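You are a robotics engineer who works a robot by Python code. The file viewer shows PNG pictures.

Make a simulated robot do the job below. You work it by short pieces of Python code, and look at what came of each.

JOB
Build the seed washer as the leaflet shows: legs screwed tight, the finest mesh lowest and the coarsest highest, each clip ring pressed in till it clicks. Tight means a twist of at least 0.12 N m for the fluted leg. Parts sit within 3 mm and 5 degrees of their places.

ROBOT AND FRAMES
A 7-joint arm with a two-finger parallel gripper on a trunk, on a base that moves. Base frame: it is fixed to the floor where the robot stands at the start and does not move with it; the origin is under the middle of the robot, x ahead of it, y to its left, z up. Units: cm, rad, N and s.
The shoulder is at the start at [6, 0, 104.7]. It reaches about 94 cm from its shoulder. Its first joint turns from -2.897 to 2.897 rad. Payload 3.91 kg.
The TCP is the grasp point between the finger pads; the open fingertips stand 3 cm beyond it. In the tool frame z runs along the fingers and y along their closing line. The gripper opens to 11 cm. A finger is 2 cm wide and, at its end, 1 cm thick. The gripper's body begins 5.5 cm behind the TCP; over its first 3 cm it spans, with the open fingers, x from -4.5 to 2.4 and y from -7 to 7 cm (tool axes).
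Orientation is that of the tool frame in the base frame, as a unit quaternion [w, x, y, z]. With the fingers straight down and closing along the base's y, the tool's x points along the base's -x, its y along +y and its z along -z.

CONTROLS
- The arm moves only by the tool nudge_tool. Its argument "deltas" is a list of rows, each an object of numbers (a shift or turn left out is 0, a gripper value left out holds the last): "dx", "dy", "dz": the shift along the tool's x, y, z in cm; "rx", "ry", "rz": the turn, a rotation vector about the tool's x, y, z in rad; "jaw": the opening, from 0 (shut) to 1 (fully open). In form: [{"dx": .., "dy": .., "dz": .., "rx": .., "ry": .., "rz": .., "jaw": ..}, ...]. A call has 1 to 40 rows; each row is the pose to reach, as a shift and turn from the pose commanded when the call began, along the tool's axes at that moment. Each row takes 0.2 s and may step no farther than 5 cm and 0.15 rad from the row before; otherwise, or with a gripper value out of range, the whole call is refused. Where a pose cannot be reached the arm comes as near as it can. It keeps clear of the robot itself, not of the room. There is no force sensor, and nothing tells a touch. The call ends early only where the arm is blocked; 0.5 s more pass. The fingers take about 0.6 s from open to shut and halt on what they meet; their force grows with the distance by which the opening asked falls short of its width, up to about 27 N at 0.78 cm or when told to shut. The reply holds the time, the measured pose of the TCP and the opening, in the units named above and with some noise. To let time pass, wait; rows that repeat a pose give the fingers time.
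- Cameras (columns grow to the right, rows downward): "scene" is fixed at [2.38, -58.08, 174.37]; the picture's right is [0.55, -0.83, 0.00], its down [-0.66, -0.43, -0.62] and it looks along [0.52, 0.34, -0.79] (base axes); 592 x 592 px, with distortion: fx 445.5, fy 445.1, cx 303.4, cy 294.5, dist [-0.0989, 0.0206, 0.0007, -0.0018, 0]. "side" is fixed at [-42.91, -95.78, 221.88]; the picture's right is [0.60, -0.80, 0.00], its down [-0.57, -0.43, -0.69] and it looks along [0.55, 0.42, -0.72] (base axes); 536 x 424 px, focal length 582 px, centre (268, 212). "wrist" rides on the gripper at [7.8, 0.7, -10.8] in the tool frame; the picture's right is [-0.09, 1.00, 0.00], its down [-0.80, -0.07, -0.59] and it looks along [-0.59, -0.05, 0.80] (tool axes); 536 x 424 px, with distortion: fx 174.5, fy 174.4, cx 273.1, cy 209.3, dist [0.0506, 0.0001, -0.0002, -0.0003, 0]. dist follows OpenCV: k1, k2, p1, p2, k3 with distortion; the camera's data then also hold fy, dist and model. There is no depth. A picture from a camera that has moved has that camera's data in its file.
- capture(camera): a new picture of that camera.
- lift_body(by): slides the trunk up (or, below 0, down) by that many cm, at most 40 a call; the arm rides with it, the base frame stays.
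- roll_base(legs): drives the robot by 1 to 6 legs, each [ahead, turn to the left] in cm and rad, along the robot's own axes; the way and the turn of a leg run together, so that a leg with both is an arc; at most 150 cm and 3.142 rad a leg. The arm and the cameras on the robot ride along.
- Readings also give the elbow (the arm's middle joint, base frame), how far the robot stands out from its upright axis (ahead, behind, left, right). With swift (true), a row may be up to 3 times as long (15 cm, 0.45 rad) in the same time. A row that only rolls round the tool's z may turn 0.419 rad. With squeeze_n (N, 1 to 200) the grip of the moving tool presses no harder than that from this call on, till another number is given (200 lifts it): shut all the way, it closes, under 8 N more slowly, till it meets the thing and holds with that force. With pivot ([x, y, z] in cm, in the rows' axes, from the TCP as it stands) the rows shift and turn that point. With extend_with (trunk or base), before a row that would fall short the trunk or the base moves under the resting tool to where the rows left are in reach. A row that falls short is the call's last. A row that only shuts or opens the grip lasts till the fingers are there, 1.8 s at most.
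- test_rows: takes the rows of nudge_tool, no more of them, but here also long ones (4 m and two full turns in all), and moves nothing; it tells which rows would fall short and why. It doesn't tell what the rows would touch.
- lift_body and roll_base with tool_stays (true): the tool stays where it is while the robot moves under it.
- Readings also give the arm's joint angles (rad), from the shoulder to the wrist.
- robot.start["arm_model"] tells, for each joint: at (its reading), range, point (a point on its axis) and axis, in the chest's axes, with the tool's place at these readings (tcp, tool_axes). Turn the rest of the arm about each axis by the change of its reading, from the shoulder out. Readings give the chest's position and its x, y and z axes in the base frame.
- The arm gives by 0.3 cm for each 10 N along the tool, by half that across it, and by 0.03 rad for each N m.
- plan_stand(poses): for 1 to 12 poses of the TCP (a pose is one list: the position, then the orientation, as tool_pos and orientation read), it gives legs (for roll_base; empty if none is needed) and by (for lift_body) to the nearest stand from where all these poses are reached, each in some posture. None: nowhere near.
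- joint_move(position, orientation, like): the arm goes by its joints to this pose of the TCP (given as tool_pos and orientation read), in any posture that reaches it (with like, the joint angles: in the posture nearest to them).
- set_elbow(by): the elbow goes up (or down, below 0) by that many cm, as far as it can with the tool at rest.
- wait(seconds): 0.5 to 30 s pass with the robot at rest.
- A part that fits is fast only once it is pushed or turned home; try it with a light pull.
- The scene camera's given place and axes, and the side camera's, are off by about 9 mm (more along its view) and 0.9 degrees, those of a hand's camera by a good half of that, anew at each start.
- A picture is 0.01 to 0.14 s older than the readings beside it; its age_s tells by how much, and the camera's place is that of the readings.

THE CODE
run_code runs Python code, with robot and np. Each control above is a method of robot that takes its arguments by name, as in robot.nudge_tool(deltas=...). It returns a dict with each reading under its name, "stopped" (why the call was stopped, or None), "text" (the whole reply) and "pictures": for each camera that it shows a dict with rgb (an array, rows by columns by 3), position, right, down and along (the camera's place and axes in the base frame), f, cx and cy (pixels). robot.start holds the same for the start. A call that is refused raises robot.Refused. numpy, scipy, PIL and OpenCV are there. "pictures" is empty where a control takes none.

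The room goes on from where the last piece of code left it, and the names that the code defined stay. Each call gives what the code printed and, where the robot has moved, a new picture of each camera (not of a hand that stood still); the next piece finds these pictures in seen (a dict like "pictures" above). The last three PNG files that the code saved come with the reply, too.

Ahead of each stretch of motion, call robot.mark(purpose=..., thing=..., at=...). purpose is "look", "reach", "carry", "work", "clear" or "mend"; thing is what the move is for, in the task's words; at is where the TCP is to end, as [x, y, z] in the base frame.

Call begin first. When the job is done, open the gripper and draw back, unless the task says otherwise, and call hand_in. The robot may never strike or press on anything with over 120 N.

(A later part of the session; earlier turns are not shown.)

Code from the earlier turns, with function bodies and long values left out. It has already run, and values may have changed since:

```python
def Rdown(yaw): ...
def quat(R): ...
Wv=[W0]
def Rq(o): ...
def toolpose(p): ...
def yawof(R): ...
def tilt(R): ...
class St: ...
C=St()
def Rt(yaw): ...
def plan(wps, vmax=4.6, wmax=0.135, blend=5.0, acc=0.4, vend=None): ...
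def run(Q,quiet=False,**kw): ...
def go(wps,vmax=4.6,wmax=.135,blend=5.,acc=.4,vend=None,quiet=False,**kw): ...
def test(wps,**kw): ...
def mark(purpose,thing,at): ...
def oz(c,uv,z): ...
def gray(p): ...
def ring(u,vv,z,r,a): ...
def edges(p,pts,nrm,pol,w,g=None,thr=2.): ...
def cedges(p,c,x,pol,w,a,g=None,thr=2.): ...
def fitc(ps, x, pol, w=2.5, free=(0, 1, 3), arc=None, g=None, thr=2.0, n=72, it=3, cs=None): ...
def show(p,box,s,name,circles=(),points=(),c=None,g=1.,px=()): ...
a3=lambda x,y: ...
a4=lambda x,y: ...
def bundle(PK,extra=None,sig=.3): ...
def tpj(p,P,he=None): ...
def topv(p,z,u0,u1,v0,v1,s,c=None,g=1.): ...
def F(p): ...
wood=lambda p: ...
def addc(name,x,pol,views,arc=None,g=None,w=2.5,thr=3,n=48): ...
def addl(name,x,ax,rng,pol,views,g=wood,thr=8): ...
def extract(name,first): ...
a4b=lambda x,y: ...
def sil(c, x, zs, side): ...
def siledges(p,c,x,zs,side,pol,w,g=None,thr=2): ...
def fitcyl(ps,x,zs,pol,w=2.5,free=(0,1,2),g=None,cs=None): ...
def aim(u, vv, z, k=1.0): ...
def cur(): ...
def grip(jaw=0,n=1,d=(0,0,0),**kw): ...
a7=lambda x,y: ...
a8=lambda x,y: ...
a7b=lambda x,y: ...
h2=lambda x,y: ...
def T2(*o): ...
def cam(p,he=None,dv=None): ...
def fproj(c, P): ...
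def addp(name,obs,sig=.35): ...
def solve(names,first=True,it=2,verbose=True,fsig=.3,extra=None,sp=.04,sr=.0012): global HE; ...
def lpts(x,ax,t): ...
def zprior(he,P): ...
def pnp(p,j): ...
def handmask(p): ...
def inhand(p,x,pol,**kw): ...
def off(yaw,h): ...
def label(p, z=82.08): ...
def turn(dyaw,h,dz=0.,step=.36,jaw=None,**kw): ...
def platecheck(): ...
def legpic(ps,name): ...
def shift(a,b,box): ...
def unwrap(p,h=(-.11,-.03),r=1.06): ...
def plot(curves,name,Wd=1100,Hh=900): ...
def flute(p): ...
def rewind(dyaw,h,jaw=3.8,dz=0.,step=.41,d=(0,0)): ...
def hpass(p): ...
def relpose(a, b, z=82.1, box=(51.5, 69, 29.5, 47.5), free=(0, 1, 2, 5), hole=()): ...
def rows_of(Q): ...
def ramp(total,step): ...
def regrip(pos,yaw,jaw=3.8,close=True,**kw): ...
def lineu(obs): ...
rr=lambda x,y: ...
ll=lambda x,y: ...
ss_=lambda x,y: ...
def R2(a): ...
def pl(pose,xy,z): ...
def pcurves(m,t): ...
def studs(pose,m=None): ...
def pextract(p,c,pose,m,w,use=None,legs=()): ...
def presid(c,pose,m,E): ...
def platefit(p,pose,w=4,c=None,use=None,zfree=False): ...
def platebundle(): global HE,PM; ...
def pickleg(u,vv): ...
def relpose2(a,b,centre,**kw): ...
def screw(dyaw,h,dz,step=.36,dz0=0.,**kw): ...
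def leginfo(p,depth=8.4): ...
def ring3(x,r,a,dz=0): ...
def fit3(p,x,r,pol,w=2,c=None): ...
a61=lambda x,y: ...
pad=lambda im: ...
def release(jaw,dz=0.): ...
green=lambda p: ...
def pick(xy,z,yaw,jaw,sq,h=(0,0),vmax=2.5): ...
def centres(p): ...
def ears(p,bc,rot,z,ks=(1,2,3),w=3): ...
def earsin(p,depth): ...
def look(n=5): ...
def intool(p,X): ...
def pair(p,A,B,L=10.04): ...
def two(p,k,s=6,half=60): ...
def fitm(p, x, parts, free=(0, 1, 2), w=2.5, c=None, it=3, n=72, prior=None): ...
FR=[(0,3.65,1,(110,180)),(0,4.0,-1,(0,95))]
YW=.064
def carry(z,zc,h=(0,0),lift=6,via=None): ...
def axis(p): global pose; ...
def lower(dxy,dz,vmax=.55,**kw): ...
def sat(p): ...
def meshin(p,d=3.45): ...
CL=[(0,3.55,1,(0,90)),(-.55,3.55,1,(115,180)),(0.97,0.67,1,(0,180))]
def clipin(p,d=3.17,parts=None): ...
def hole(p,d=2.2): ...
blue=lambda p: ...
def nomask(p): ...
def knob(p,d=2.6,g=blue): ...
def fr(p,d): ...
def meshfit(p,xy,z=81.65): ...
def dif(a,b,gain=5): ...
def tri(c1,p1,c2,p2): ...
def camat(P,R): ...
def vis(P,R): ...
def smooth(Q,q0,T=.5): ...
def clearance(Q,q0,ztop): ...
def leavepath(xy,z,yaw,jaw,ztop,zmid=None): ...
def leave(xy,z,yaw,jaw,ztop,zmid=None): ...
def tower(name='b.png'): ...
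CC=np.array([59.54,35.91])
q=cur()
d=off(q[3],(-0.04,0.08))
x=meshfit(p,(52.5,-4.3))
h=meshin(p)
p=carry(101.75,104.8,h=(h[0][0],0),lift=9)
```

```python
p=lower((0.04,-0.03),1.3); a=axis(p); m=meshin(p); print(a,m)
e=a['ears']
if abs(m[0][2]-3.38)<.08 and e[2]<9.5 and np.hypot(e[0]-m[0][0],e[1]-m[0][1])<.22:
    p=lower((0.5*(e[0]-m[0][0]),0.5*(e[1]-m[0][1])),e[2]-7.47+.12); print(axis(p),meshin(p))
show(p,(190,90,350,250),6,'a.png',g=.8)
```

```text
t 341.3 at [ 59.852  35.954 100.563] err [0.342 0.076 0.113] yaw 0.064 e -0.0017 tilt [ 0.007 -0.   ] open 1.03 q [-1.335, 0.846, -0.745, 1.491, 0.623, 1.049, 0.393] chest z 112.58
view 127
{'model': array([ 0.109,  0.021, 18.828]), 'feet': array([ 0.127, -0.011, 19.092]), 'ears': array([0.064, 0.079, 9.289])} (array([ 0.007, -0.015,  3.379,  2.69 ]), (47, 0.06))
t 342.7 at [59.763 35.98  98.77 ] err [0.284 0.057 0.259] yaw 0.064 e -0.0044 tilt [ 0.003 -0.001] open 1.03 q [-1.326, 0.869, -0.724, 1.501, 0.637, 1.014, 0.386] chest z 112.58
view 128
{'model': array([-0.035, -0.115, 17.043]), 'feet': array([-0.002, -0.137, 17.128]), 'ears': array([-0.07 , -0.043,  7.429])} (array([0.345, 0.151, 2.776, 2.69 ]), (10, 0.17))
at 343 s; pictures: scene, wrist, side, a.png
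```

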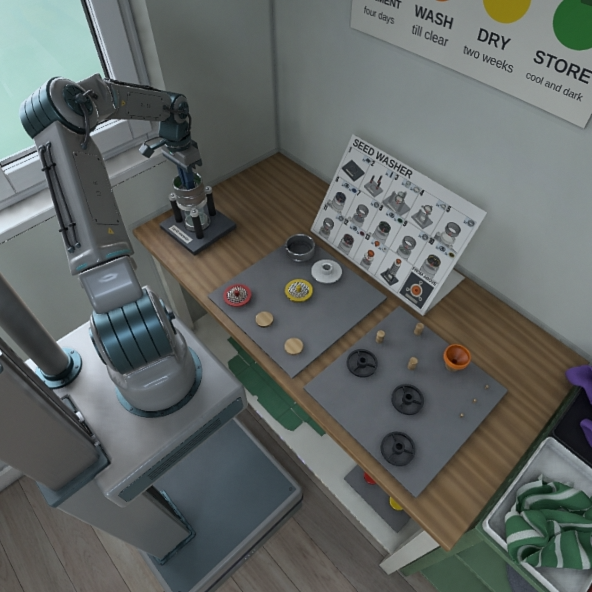

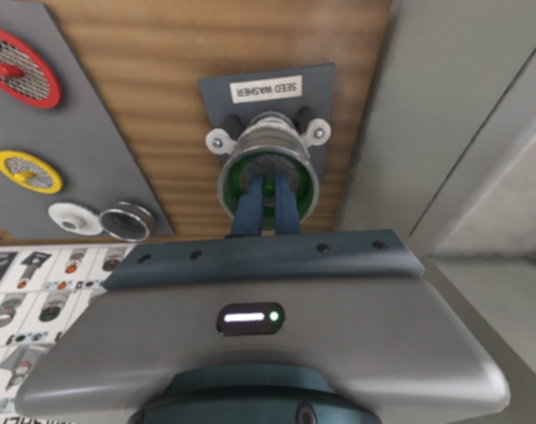

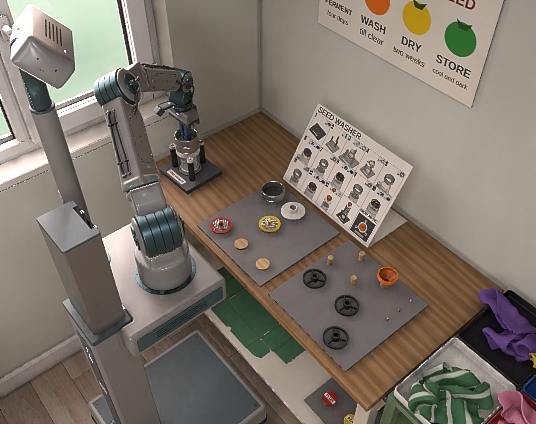

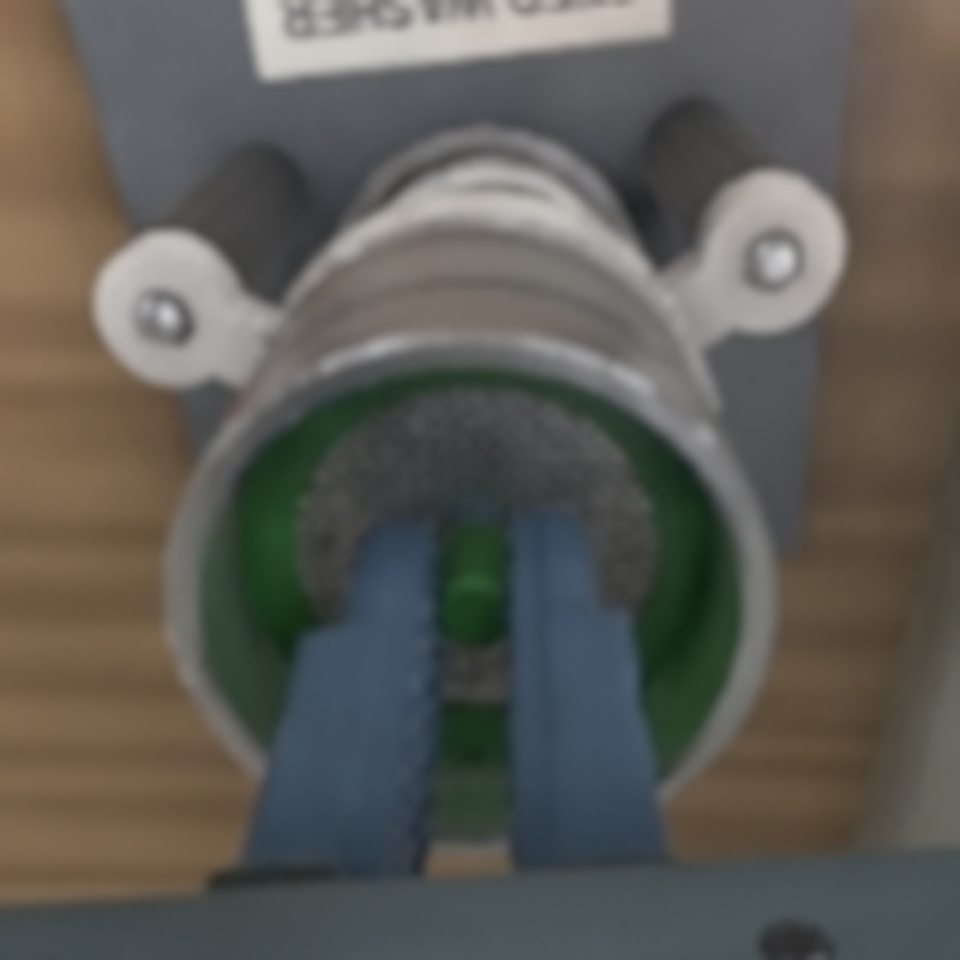

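```python
green=lambda p:F(p)[...,1]-.5*(F(p)[...,0]+F(p)[...,2])
def meshc(p,g,d=3.4,arc=(100,180)):
    a=inhand(nomask(p),(-0.05,0,d,2.69),1,g=g,thr=1.5,free=(0,1,2),w=2,arc=arc); return a[0].round(3),a[1]
print('held',meshc(p,green),knob(p,2.1,green))
mark('clear','green mesh',(CC[0],CC[1],107.3))
release(2.6,0.05); p=look(10); print(axis(p),fr(p,1.3)); print('free',meshc(p,green),knob(p,2.1,green))
show(p,(205,125,335,245),8,'b.png',g=.7)
mark('reach','clip ring',(61.0,-28.8,84.55))
p=leave((60.9,-28.8),87.6,0,4.2,97.3)
x=fitm(p,(61.0,-28.7,81.5),CL,w=4); x=fitm(p,x,CL); print(x,fitm.q,intool(p,x))
show(p,(205,100,335,220),8,'a.png',g=.6,circles=[(*x,3.55),(x[0],x[1],x[2]+.97,1.15)])
```

```text
held (array([ 0.039, -0.009,  3.33 ,  2.69 ]), (32, 0.1)) (array([ 0.055, -0.003,  2.   ,  0.55 ]), (36, 0.15))
view 129
{'model': array([-0.045, -0.112, 17.001]), 'feet': array([-0.013, -0.126, 17.109]), 'ears': array([-0.066, -0.036,  7.376])} (array([0.083, 0.004, 1.074]), [(28, -0.04, 0.16), (10, 0.04, 0.44)])
free (array([ 0.026, -0.024,  3.338,  2.69 ]), (32, 0.13)) (array([ 0.054, -0.01 ,  1.889,  0.55 ]), (36, 0.1))
tip clearance 2.35
t 347.6 at [ 61.122 -28.912  87.489] err [ 0.222 -0.112 -0.111] yaw 0.000 e -0.0007 tilt [0.003 0.002] open 4.16 q [0.026, 0.791, -0.562, 2.082, 0.878, 0.522, -1.241] chest z 112.71
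view 130
[ 61.047 -28.747  81.512] [(17, 0.09, 0.12), (26, -0.06, 0.1), (72, 0.02, 0.06)] [0.091 0.154 5.977]
at 348 s; pictures: scene, wrist, side, b.png, a.png
```

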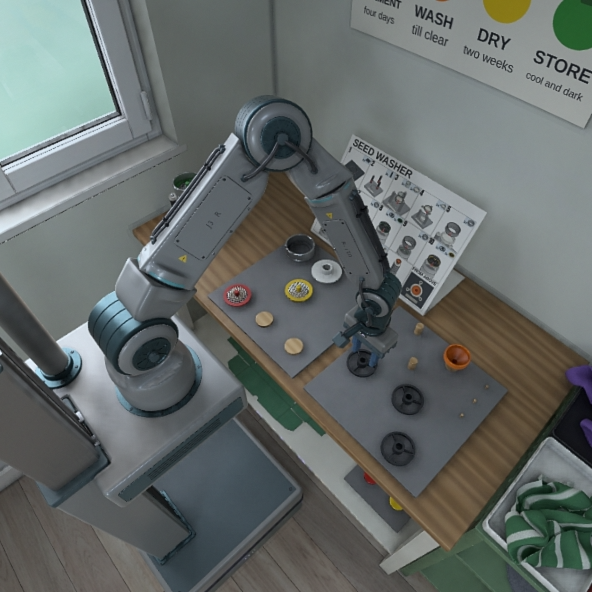

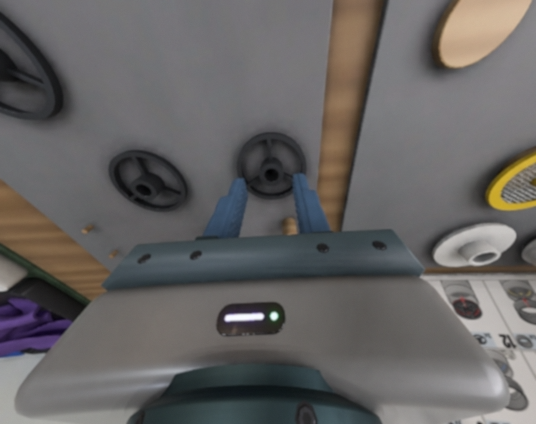

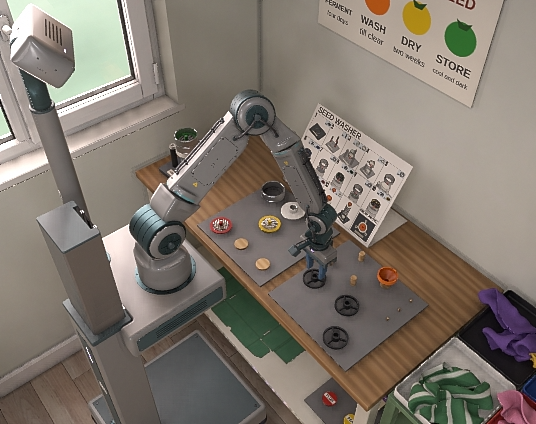

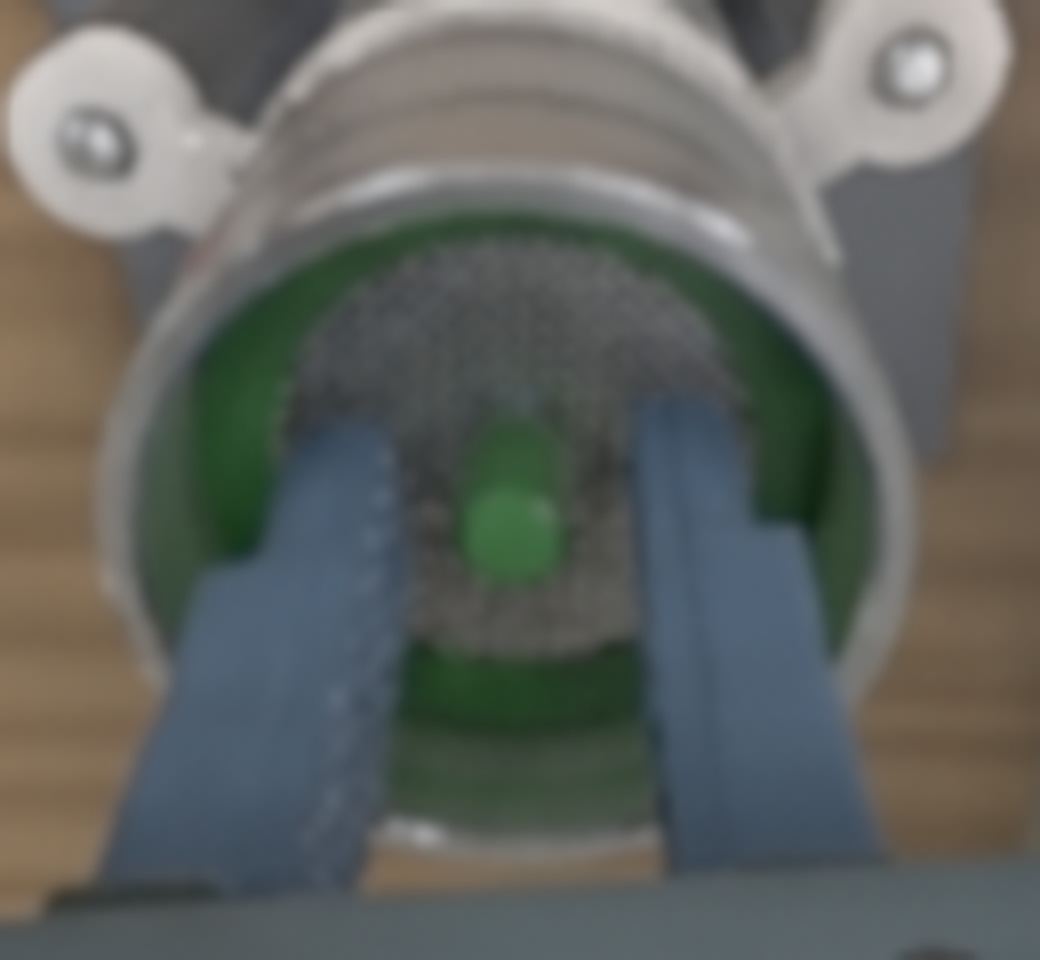

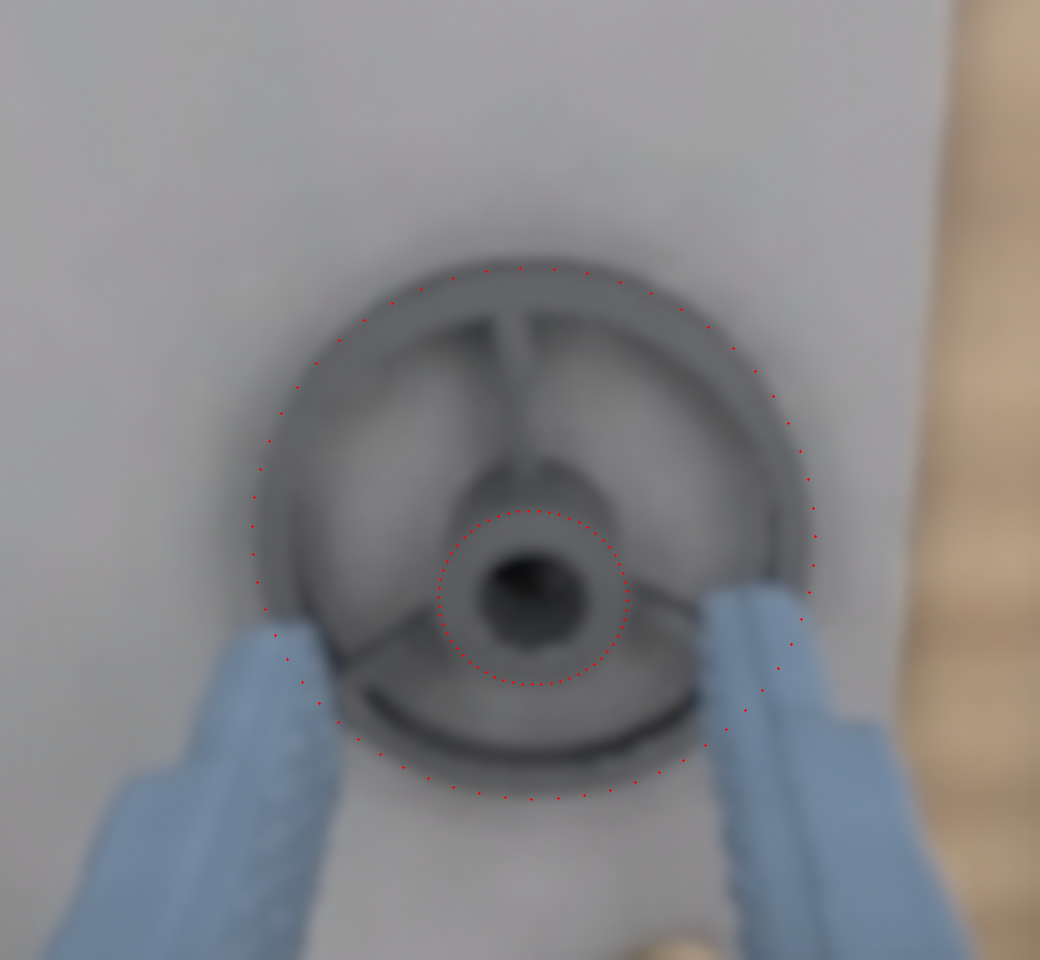

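```python
p=pick((x[0]+.02,x[1]-.07),84.55,0,4.2,200); h=clipin(p); print(h,hole(p))
assert abs(C.r['opening']-2.3)<.12 and abs(h[0][2]-3.2)<.3
mark('carry','clip ring',(CC[0],CC[1],99.4))
p=carry(101.6,104.6,h=(h[0][0],0),lift=9)
print(axis(p)); print(hole(p))
show(p,(190,90,350,250),6,'a.png',g=.7)
```

```text
t 349.3 at [ 60.965 -28.638  84.568] err [ 0.12   0.067 -0.093] yaw 0.000 e -0.0020 tilt [ 0.004 -0.001] open 2.3 q [0.079, 0.843, -0.49, 2.073, 0.932, 0.456, -1.286] chest z 112.71
view 131
(array([-0.035, -0.002,  3.179]), [(13, 0.07, 0.08), (26, -0.09, 0.1), (72, 0.18, 0.22)]) (array([-0.068, -0.006,  2.2  ,  0.69 ]), (72, 0.23))
t 353.5 at [ 59.829  35.962 101.687] err [0.324 0.054 0.087] yaw 0.064 e -0.0057 tilt [ 0.001 -0.   ] open 2.3 q [-1.337, 0.833, -0.75, 1.484, 0.614, 1.068, 0.401] chest z 112.71
view 132
{'model': array([-0.036,  0.013, 19.972]), 'feet': array([-0.025, -0.018, 20.275]), 'ears': array([-0.035,  0.076, 10.393])}
(array([-0.076,  0.005,  2.2  ,  0.69 ]), (67, 0.53))
at 353 s; pictures: scene, wrist, side, a.png
```

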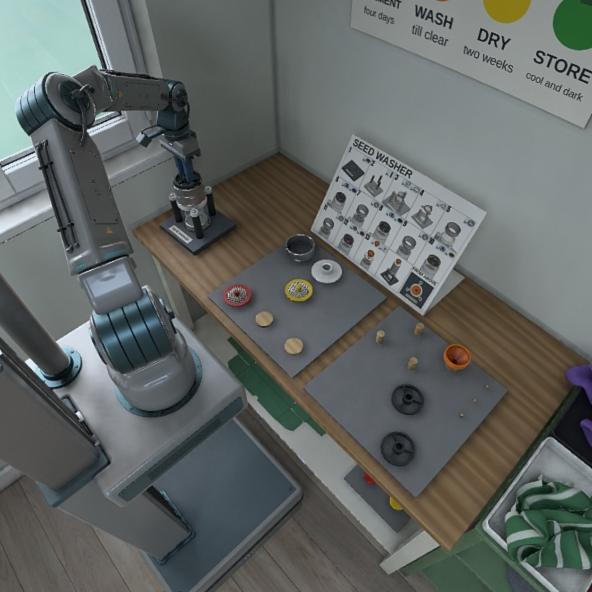

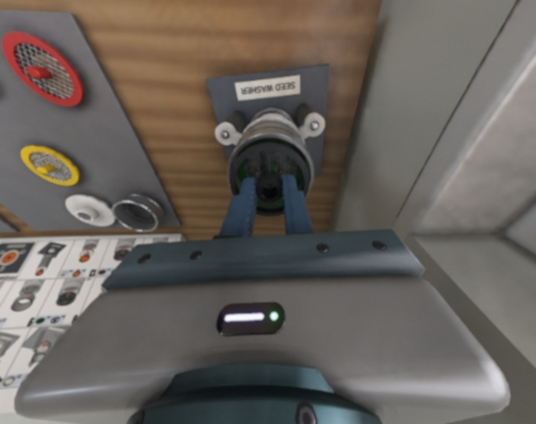

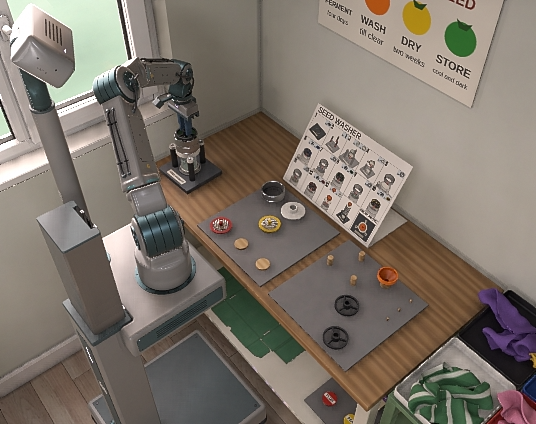

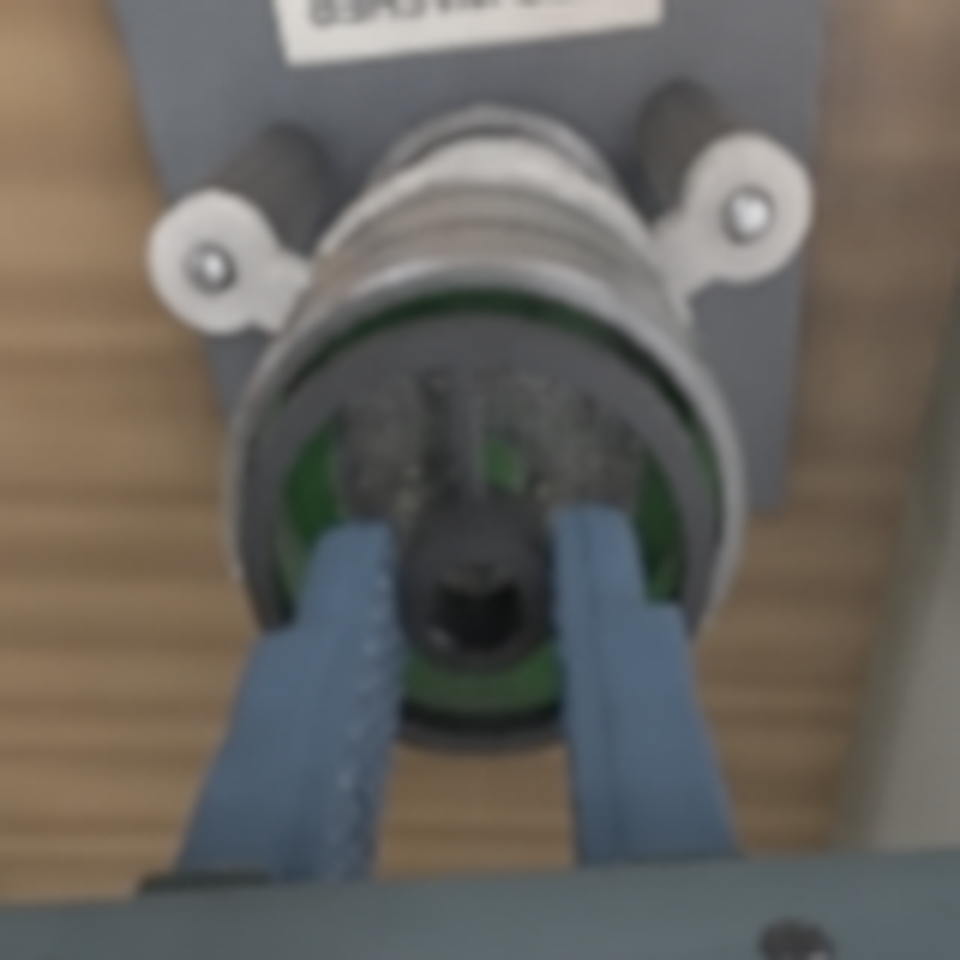

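```python
p=lower((0.08,0.04),1.1); a=axis(p); print(a,hole(p),fr(p,3.1))
show(p,(190,90,350,250),6,'a.png',g=.7)
```

```text
t 354.5 at [ 59.558  35.957 100.556] err [0.135 0.014 0.056] yaw 0.064 e 0.0009 tilt [-0.001 -0.002] open 2.3 q [-1.333, 0.843, -0.738, 1.494, 0.62, 1.047, 0.389] chest z 112.71
view 133
{'model': array([-0.19 , -0.012, 18.844]), 'feet': array([-0.181, -0.006, 19.12 ]), 'ears': array([-0.185,  0.048,  9.317])} (array([-0.05 ,  0.009,  2.2  ,  0.69 ]), (70, 0.32)) (array([0.053, 0.061, 2.895]), [(28, -0.01, 0.06), (19, 0.05, 0.2)])
at 355 s; pictures: scene, wrist, side, a.png
```

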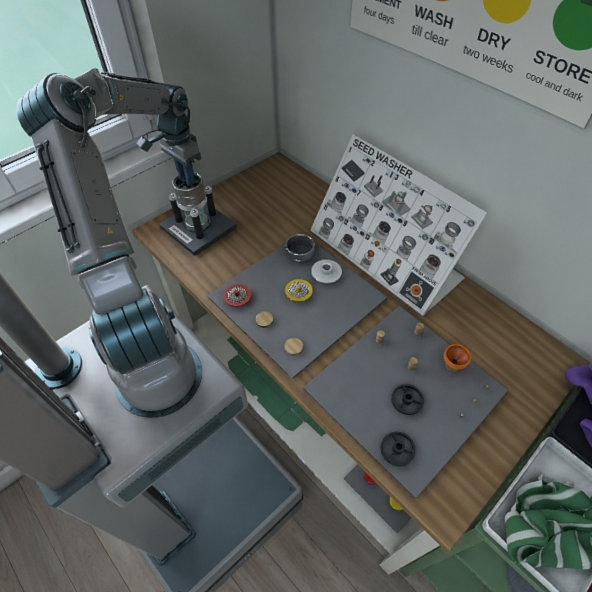

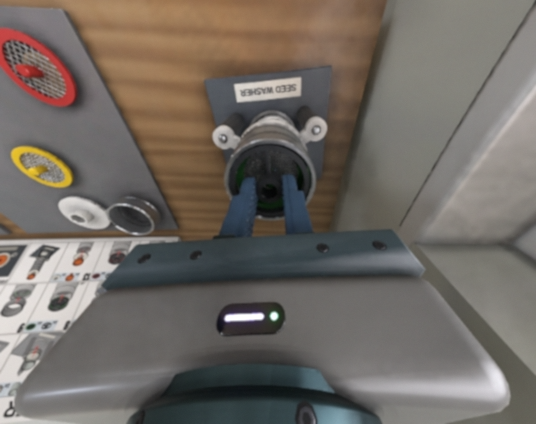

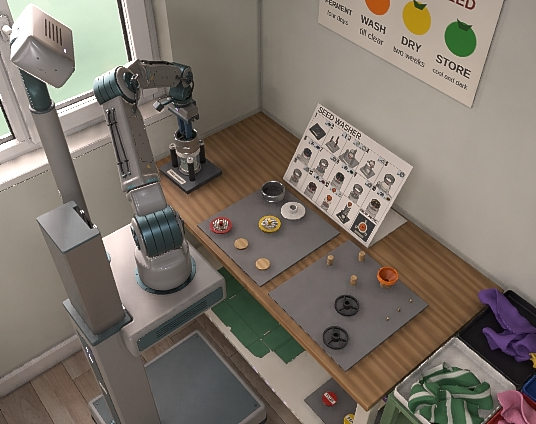

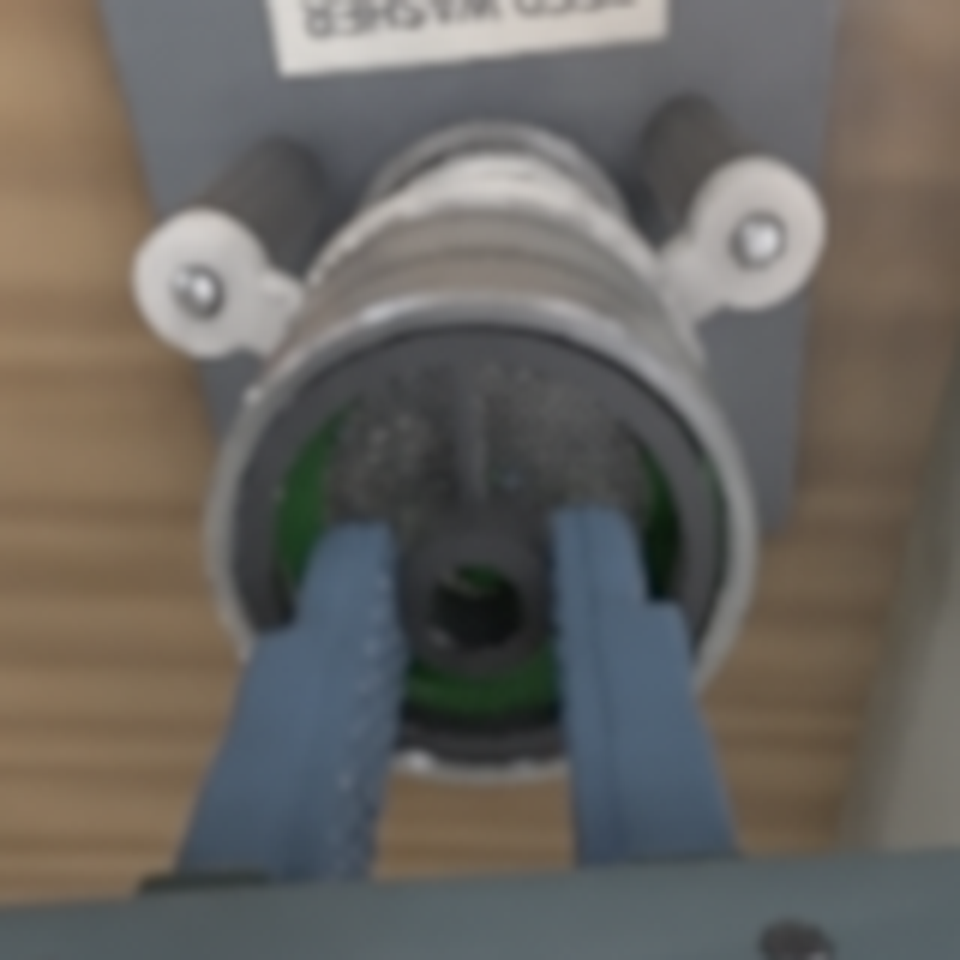

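```python
mark('work','clip ring',(CC[0],CC[1],99.35))
z0=cur()[2]-1.15
p=lower((-0.05,0.02),2.15,vmax=.45); a1=axis(p); f1=fr(p,1.9); print(a1,f1,knob(p,2.6,green))
if abs(f1[0][2]-1.85)<.15:
    q=cur(); run([np.r_[q[:2],z,q[3:]] for z in (z0-.4,z0+.1,z0+.35)]); p=look(10); print(axis(p),fr(p,2.0),knob(p,2.6,green))
show(p,(190,90,350,250),6,'a.png',g=.7)
```

```text
t 355.9 at [59.726 36.024 99.414] err [0.254 0.058 1.064] yaw 0.064 e 0.0021 tilt [0.004 0.004] open 2.3 q [-1.333, 0.867, -0.744, 1.494, 0.648, 1.031, 0.372] chest z 112.54
view 134
{'model': array([ 0.019, -0.164, 17.676]), 'feet': array([ 0.046, -0.187, 17.867]), 'ears': array([-0.038, -0.05 ,  8.191])} (array([-0.002,  0.01 ,  1.843]), [(28, -0.03, 0.17), (20, 0.07, 0.18)]) (array([0.059, 0.031, 2.481, 0.55 ]), (36, 0.05))
t 356.8 at [59.763 35.994 99.601] err [ 0.292  0.028 -0.099] yaw 0.064 e 0.0036 tilt [0. 0.] open 2.3 q [-1.333, 0.86, -0.744, 1.491, 0.639, 1.042, 0.379] chest z 112.47
view 135
{'model': array([-0.023, -0.103, 17.882]), 'feet': array([-0.012, -0.132, 18.22 ]), 'ears': array([-0.04 , -0.044,  8.513])} (array([-0.009,  0.011,  1.862]), [(28, -0.11, 0.15), (20, 0.02, 0.26)]) (array([0.049, 0.018, 2.496, 0.55 ]), (36, 0.05))
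at 357 s; pictures: scene, wrist, side, a.png
```

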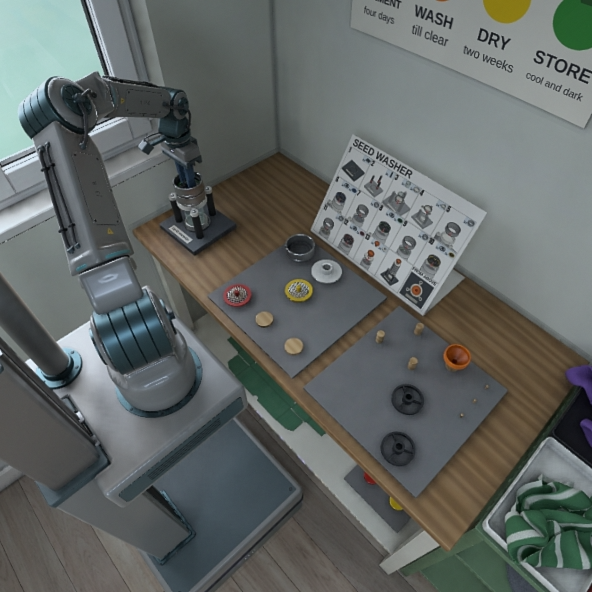

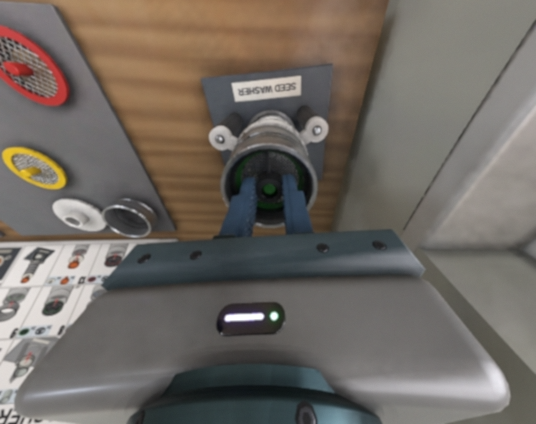

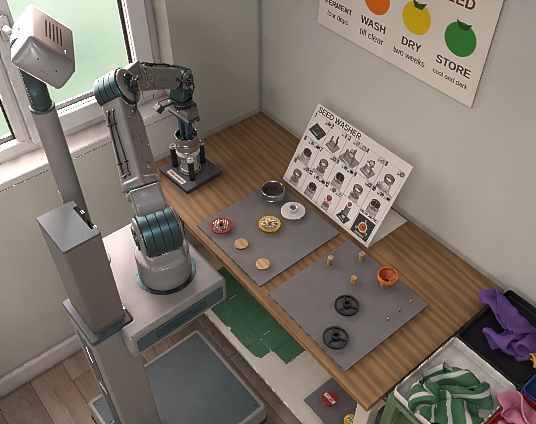

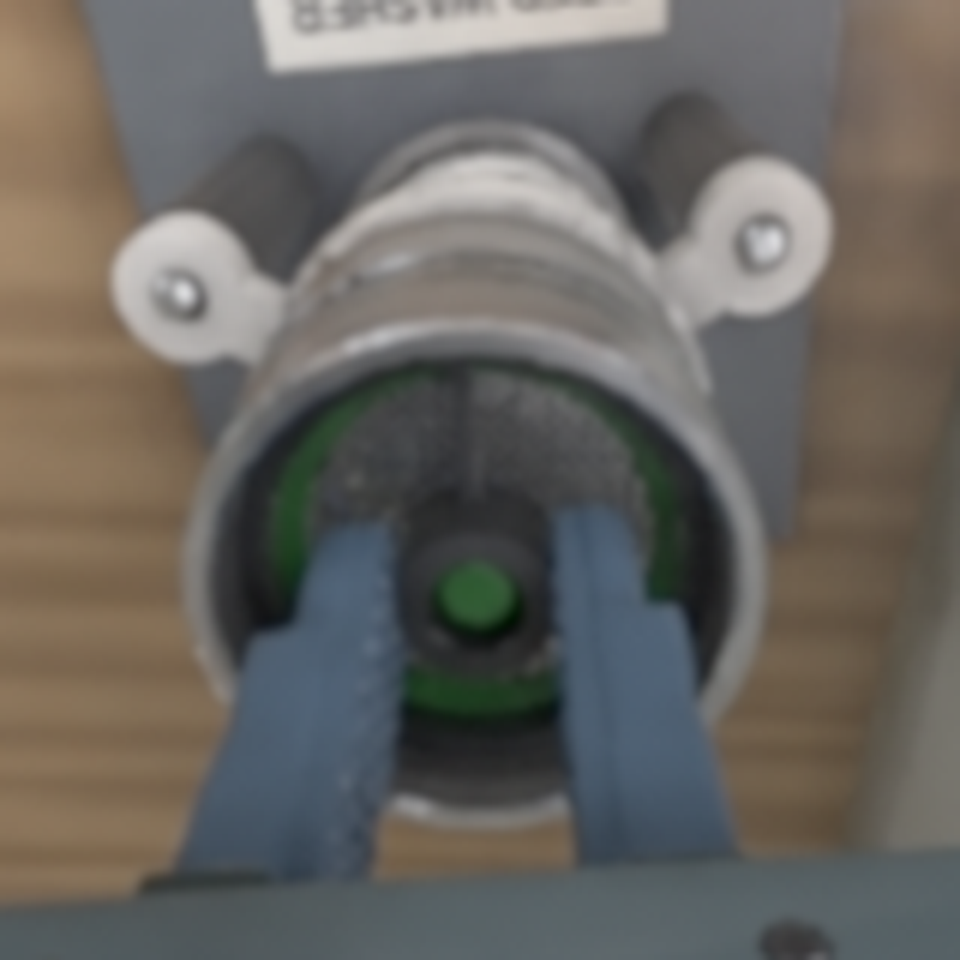

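```python
p=lower((0.0,-0.02),0.5,vmax=.3); print(axis(p),fr(p,1.9))
mark('clear','clip ring',(CC[0],CC[1],107.3))
release(3.2,0.15); p=look(6); print(axis(p),fr(p,1.9))
L=[Wv[119],Wv[120]]
xl=fitc(L,(75,-3.2,81.5,4.1),-1,free=(0,1,2,3),w=5,arc=(0,100)); print(xl,fitc.q)
for q in L+[Wv[121],Wv[126]]:
    print(fitc(q,xl,-1,free=(0,1,3),w=3,arc=(0,100)),fitc.q)
show(Wv[119],(320,95,440,205),9,'a.png',circles=[xl])
show(Wv[120],(330,100,470,230),8,'b.png',circles=[xl])
```

```text
t 357.8 at [59.666 35.952 99.526] err [0.193 0.006 0.326] yaw 0.064 e 0.0031 tilt [0.003 0.001] open 2.3 q [-1.333, 0.862, -0.74, 1.496, 0.641, 1.03, 0.377] chest z 112.5
view 136
{'model': array([ 0.031, -0.12 , 17.796]), 'feet': array([ 0.082, -0.166, 17.831]), 'ears': array([-0.007, -0.046,  8.189])} (array([0.002, 0.009, 1.846]), [(28, -0.08, 0.13), (20, 0.05, 0.24)])
view 137
{'model': array([ 0.087, -0.106, 17.796]), 'feet': array([ 0.111, -0.116, 17.892]), 'ears': array([ 0.038, -0.021,  8.17 ])} (array([ 0.049, -0.124,  1.838]), [(28, -0.01, 0.07), (18, 0.05, 0.46)])
[74.599 -3.296 81.78   3.939] (65, 0.23)
[74.637 -3.436 81.78   4.058] (31, 0.05)
[74.501 -3.335 81.78   4.015] (38, 0.06)
[75.104 -3.333 81.78   4.112] (40, 0.09)
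[74.965 -3.322 81.78   4.123] (40, 0.08)
at 359 s; pictures: scene, wrist, side, a.png, b.png
```

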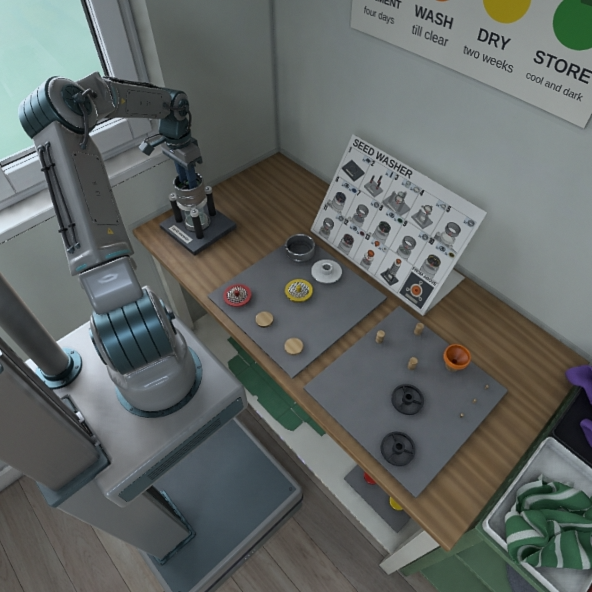

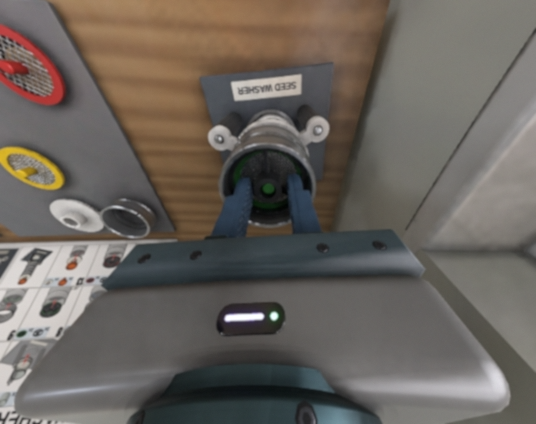

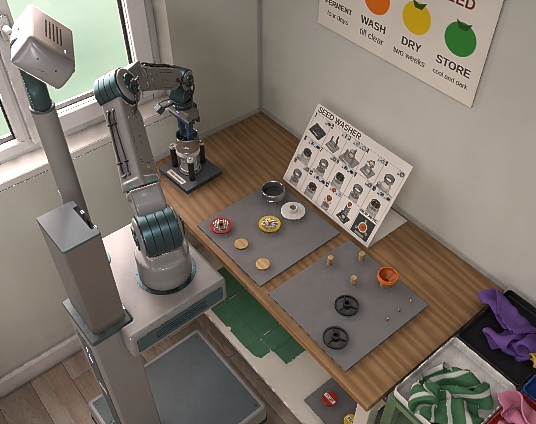

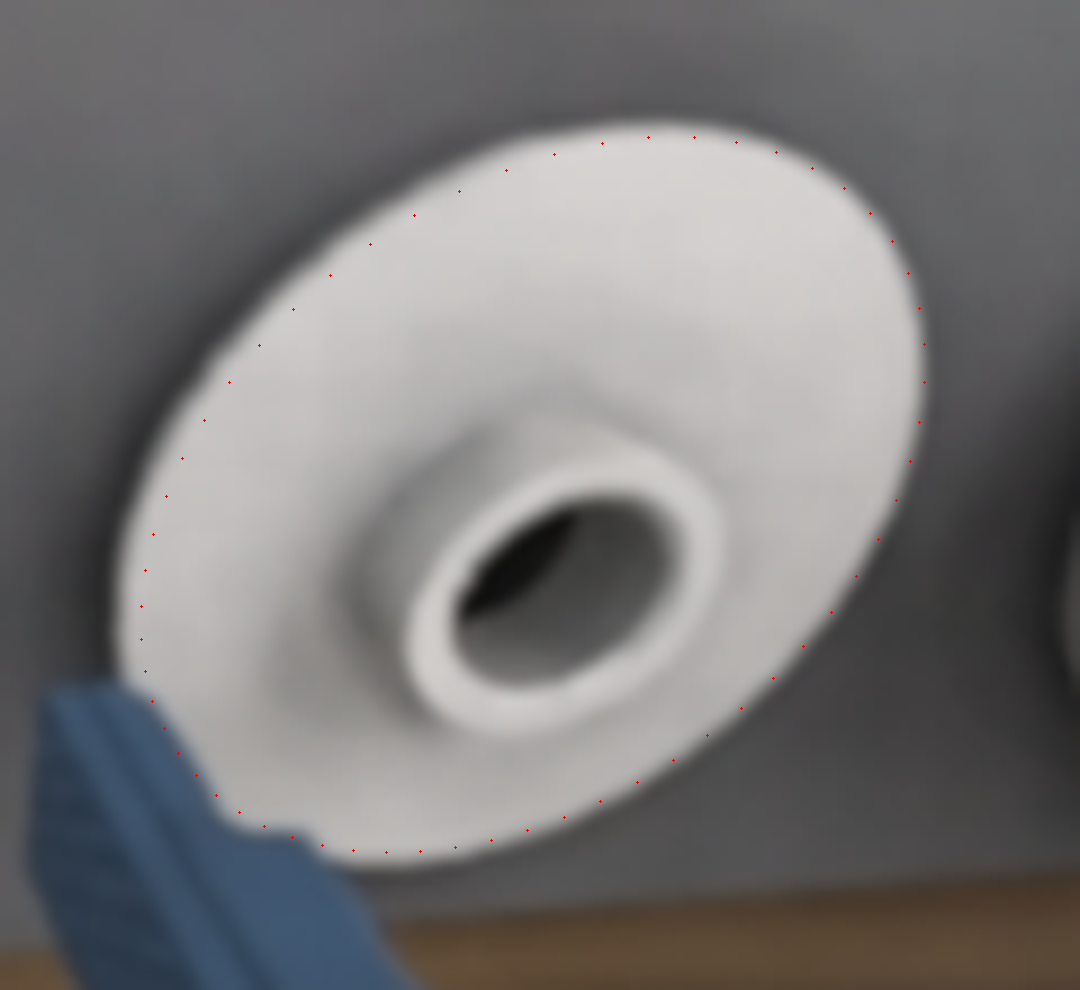

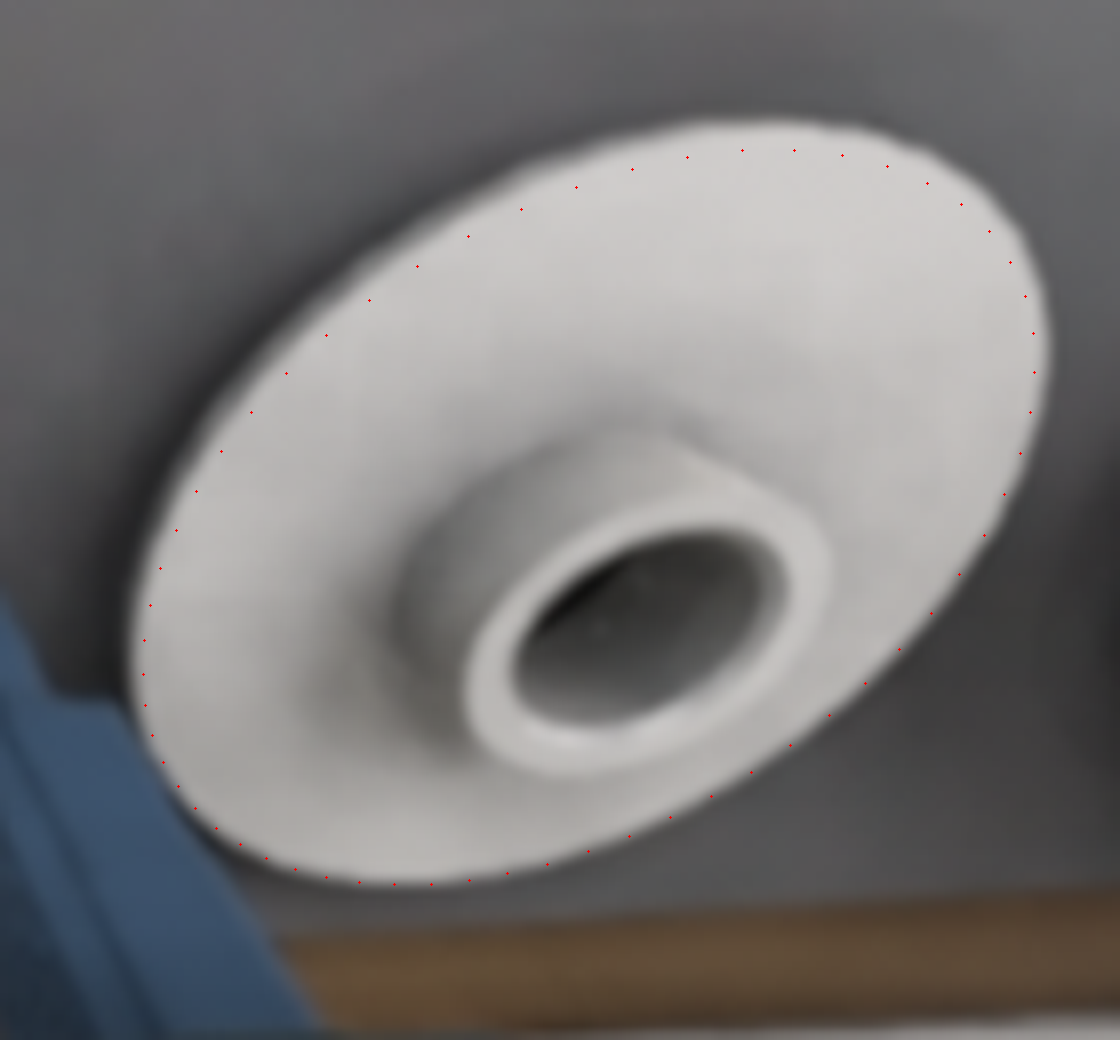

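```python
mark('reach','frame',(74.6,7.3,84.9))
p=leave((74.5,7.2),89.0,0,9.3,97.3,zmid=96)
x=fitm(p,(74.6,7.3,83.9),FR,w=4); x=fitm(p,x,FR); print(x,fitm.q,intool(p,x))
print(fitc(p,(74.8,-3.3,81.7,4.1),-1,free=(0,1,2),w=4,arc=(0,100)),fitc.q)
show(p,(195,95,345,235),7,'a.png',g=.7,circles=[(*x,3.65),(*x,4.0)])
```

```text
tip clearance 2.91
t 361.6 at [74.759  7.241 89.011] err [0.259 0.041 0.011] yaw 0.000 e 0.0058 tilt [-0.004  0.002] open 9.29 q [-0.737, 0.956, -0.648, 1.665, 0.768, 0.796, -0.267] chest z 112.76
view 138
[74.621  7.308 83.867] [(28, 0.12, 0.2), (38, -0.08, 0.45)] [0.12  0.059 5.145]
[74.72  -3.232 81.553  4.1  ] (28, 0.04)
at 362 s; pictures: scene, wrist, side, a.png
```

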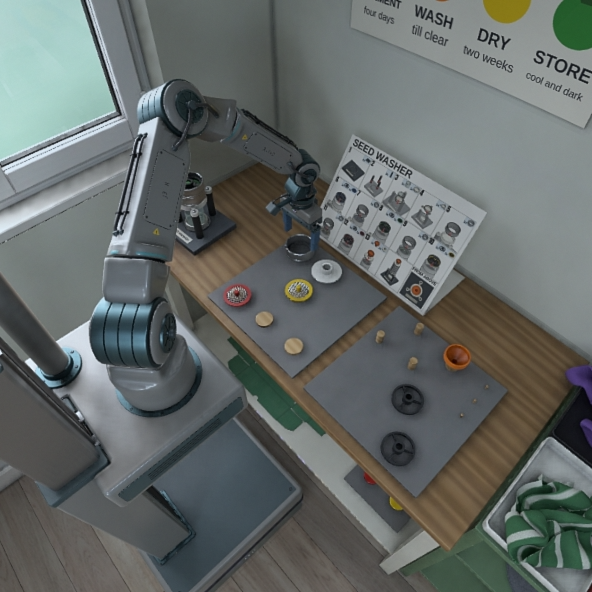

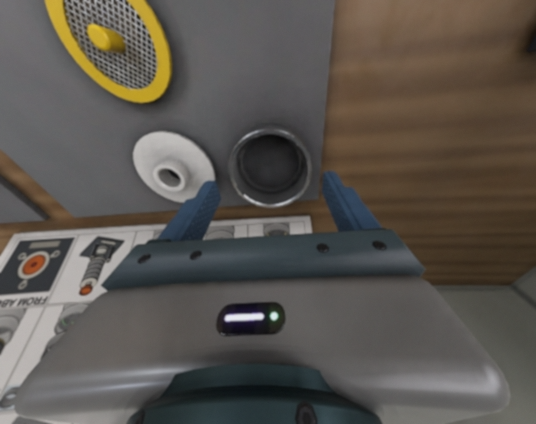

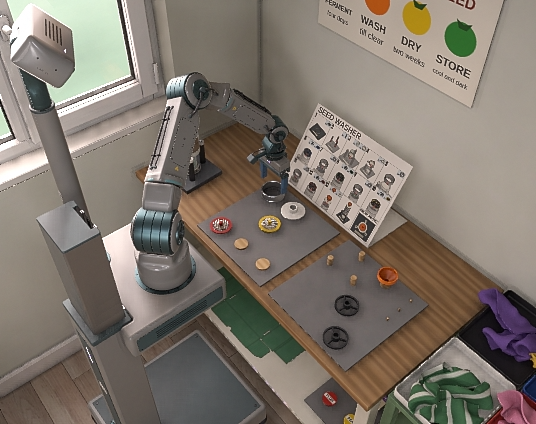

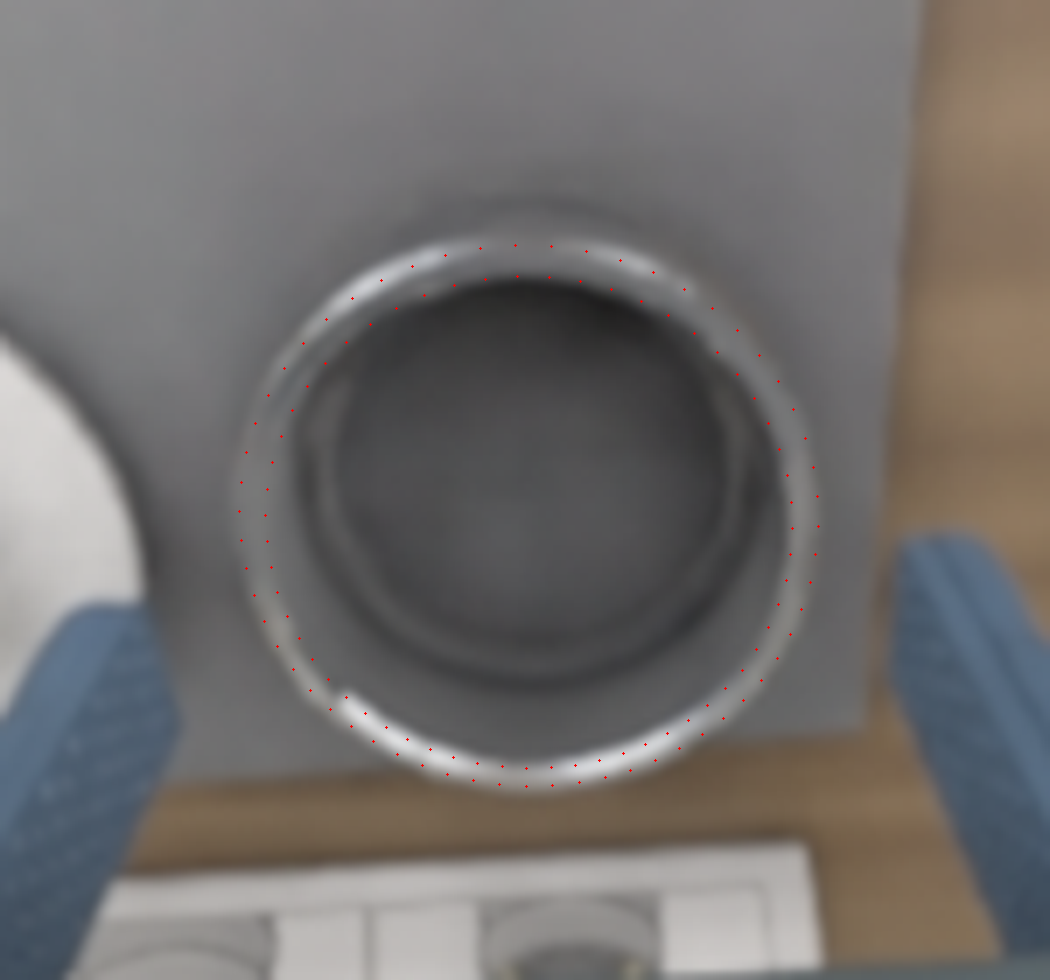

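```python
def carry(z,zc,h=(0,0),lift=9,via=None,ztop=None,dep=4.05):
    q=cur(); t=np.r_[CC,0]-off(YW,h)
    wps=[(q[0],q[1],q[2]+lift)]+(via or [])+[(t[0],t[1]-13,zc,YW),(t[0],t[1],zc,YW),(t[0],t[1],z)]
    Q=plan(wps,blend=[min(lift,4)]+[10]*len(via or [])+[7,min(2.5,zc-z)])
    if ztop:
        Y=smooth(Q,q); r=np.linalg.norm(Y[:,:2]-t[:2],axis=1); c=(Y[(r>.15)&(r<12),2].min()-dep-ztop); print('carry clearance %.2f'%c); assert c>.6
    run(Q); return look(12)
p=pick(x[:2],84.9,0,9.3,20); h=fr(p,1.0); print(h)
assert abs(C.r['opening']-8.14)<.1 and abs(h[0][2]-.95)<.3
mark('carry','frame',(CC[0],CC[1],101))
p=carry(102.15,105.5,h=(h[0][0]+.03,0),lift=12,ztop=97.3)
print(axis(p)); print(fr(p,.9))
show(p,(190,90,350,250),6,'a.png',g=.7)
```

```text
t 364.2 at [74.438  7.235 84.928] err [ 0.076 -0.032  0.039] yaw 0.000 e -0.0045 tilt [-0.003 -0.   ] open 8.12 q [-0.705, 1.021, -0.593, 1.656, 0.805, 0.728, -0.283] chest z 112.76
view 139
(array([0.003, 0.005, 1.013]), [(28, 0.04, 0.14), (16, -0.08, 0.39)])
carry clearance 1.62
t 367.3 at [ 59.851  36.206 102.251] err [0.278 0.294 0.101] yaw 0.064 e -0.0042 tilt [ 0.001 -0.001] open 8.12 q [-1.342, 0.833, -0.763, 1.466, 0.616, 1.089, 0.403] chest z 112.71
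view 140
{'model': array([ 0.083, -0.3  , 20.539]), 'feet': array([ 0.12 , -0.326, 20.793]), 'ears': array([ 0.06 , -0.225, 11.081])}
(array([0.023, 0.076, 1.036]), [(25, 0.0, 0.24), (21, -0.02, 0.33)])
at 367 s; pictures: scene, wrist, side, a.png
```

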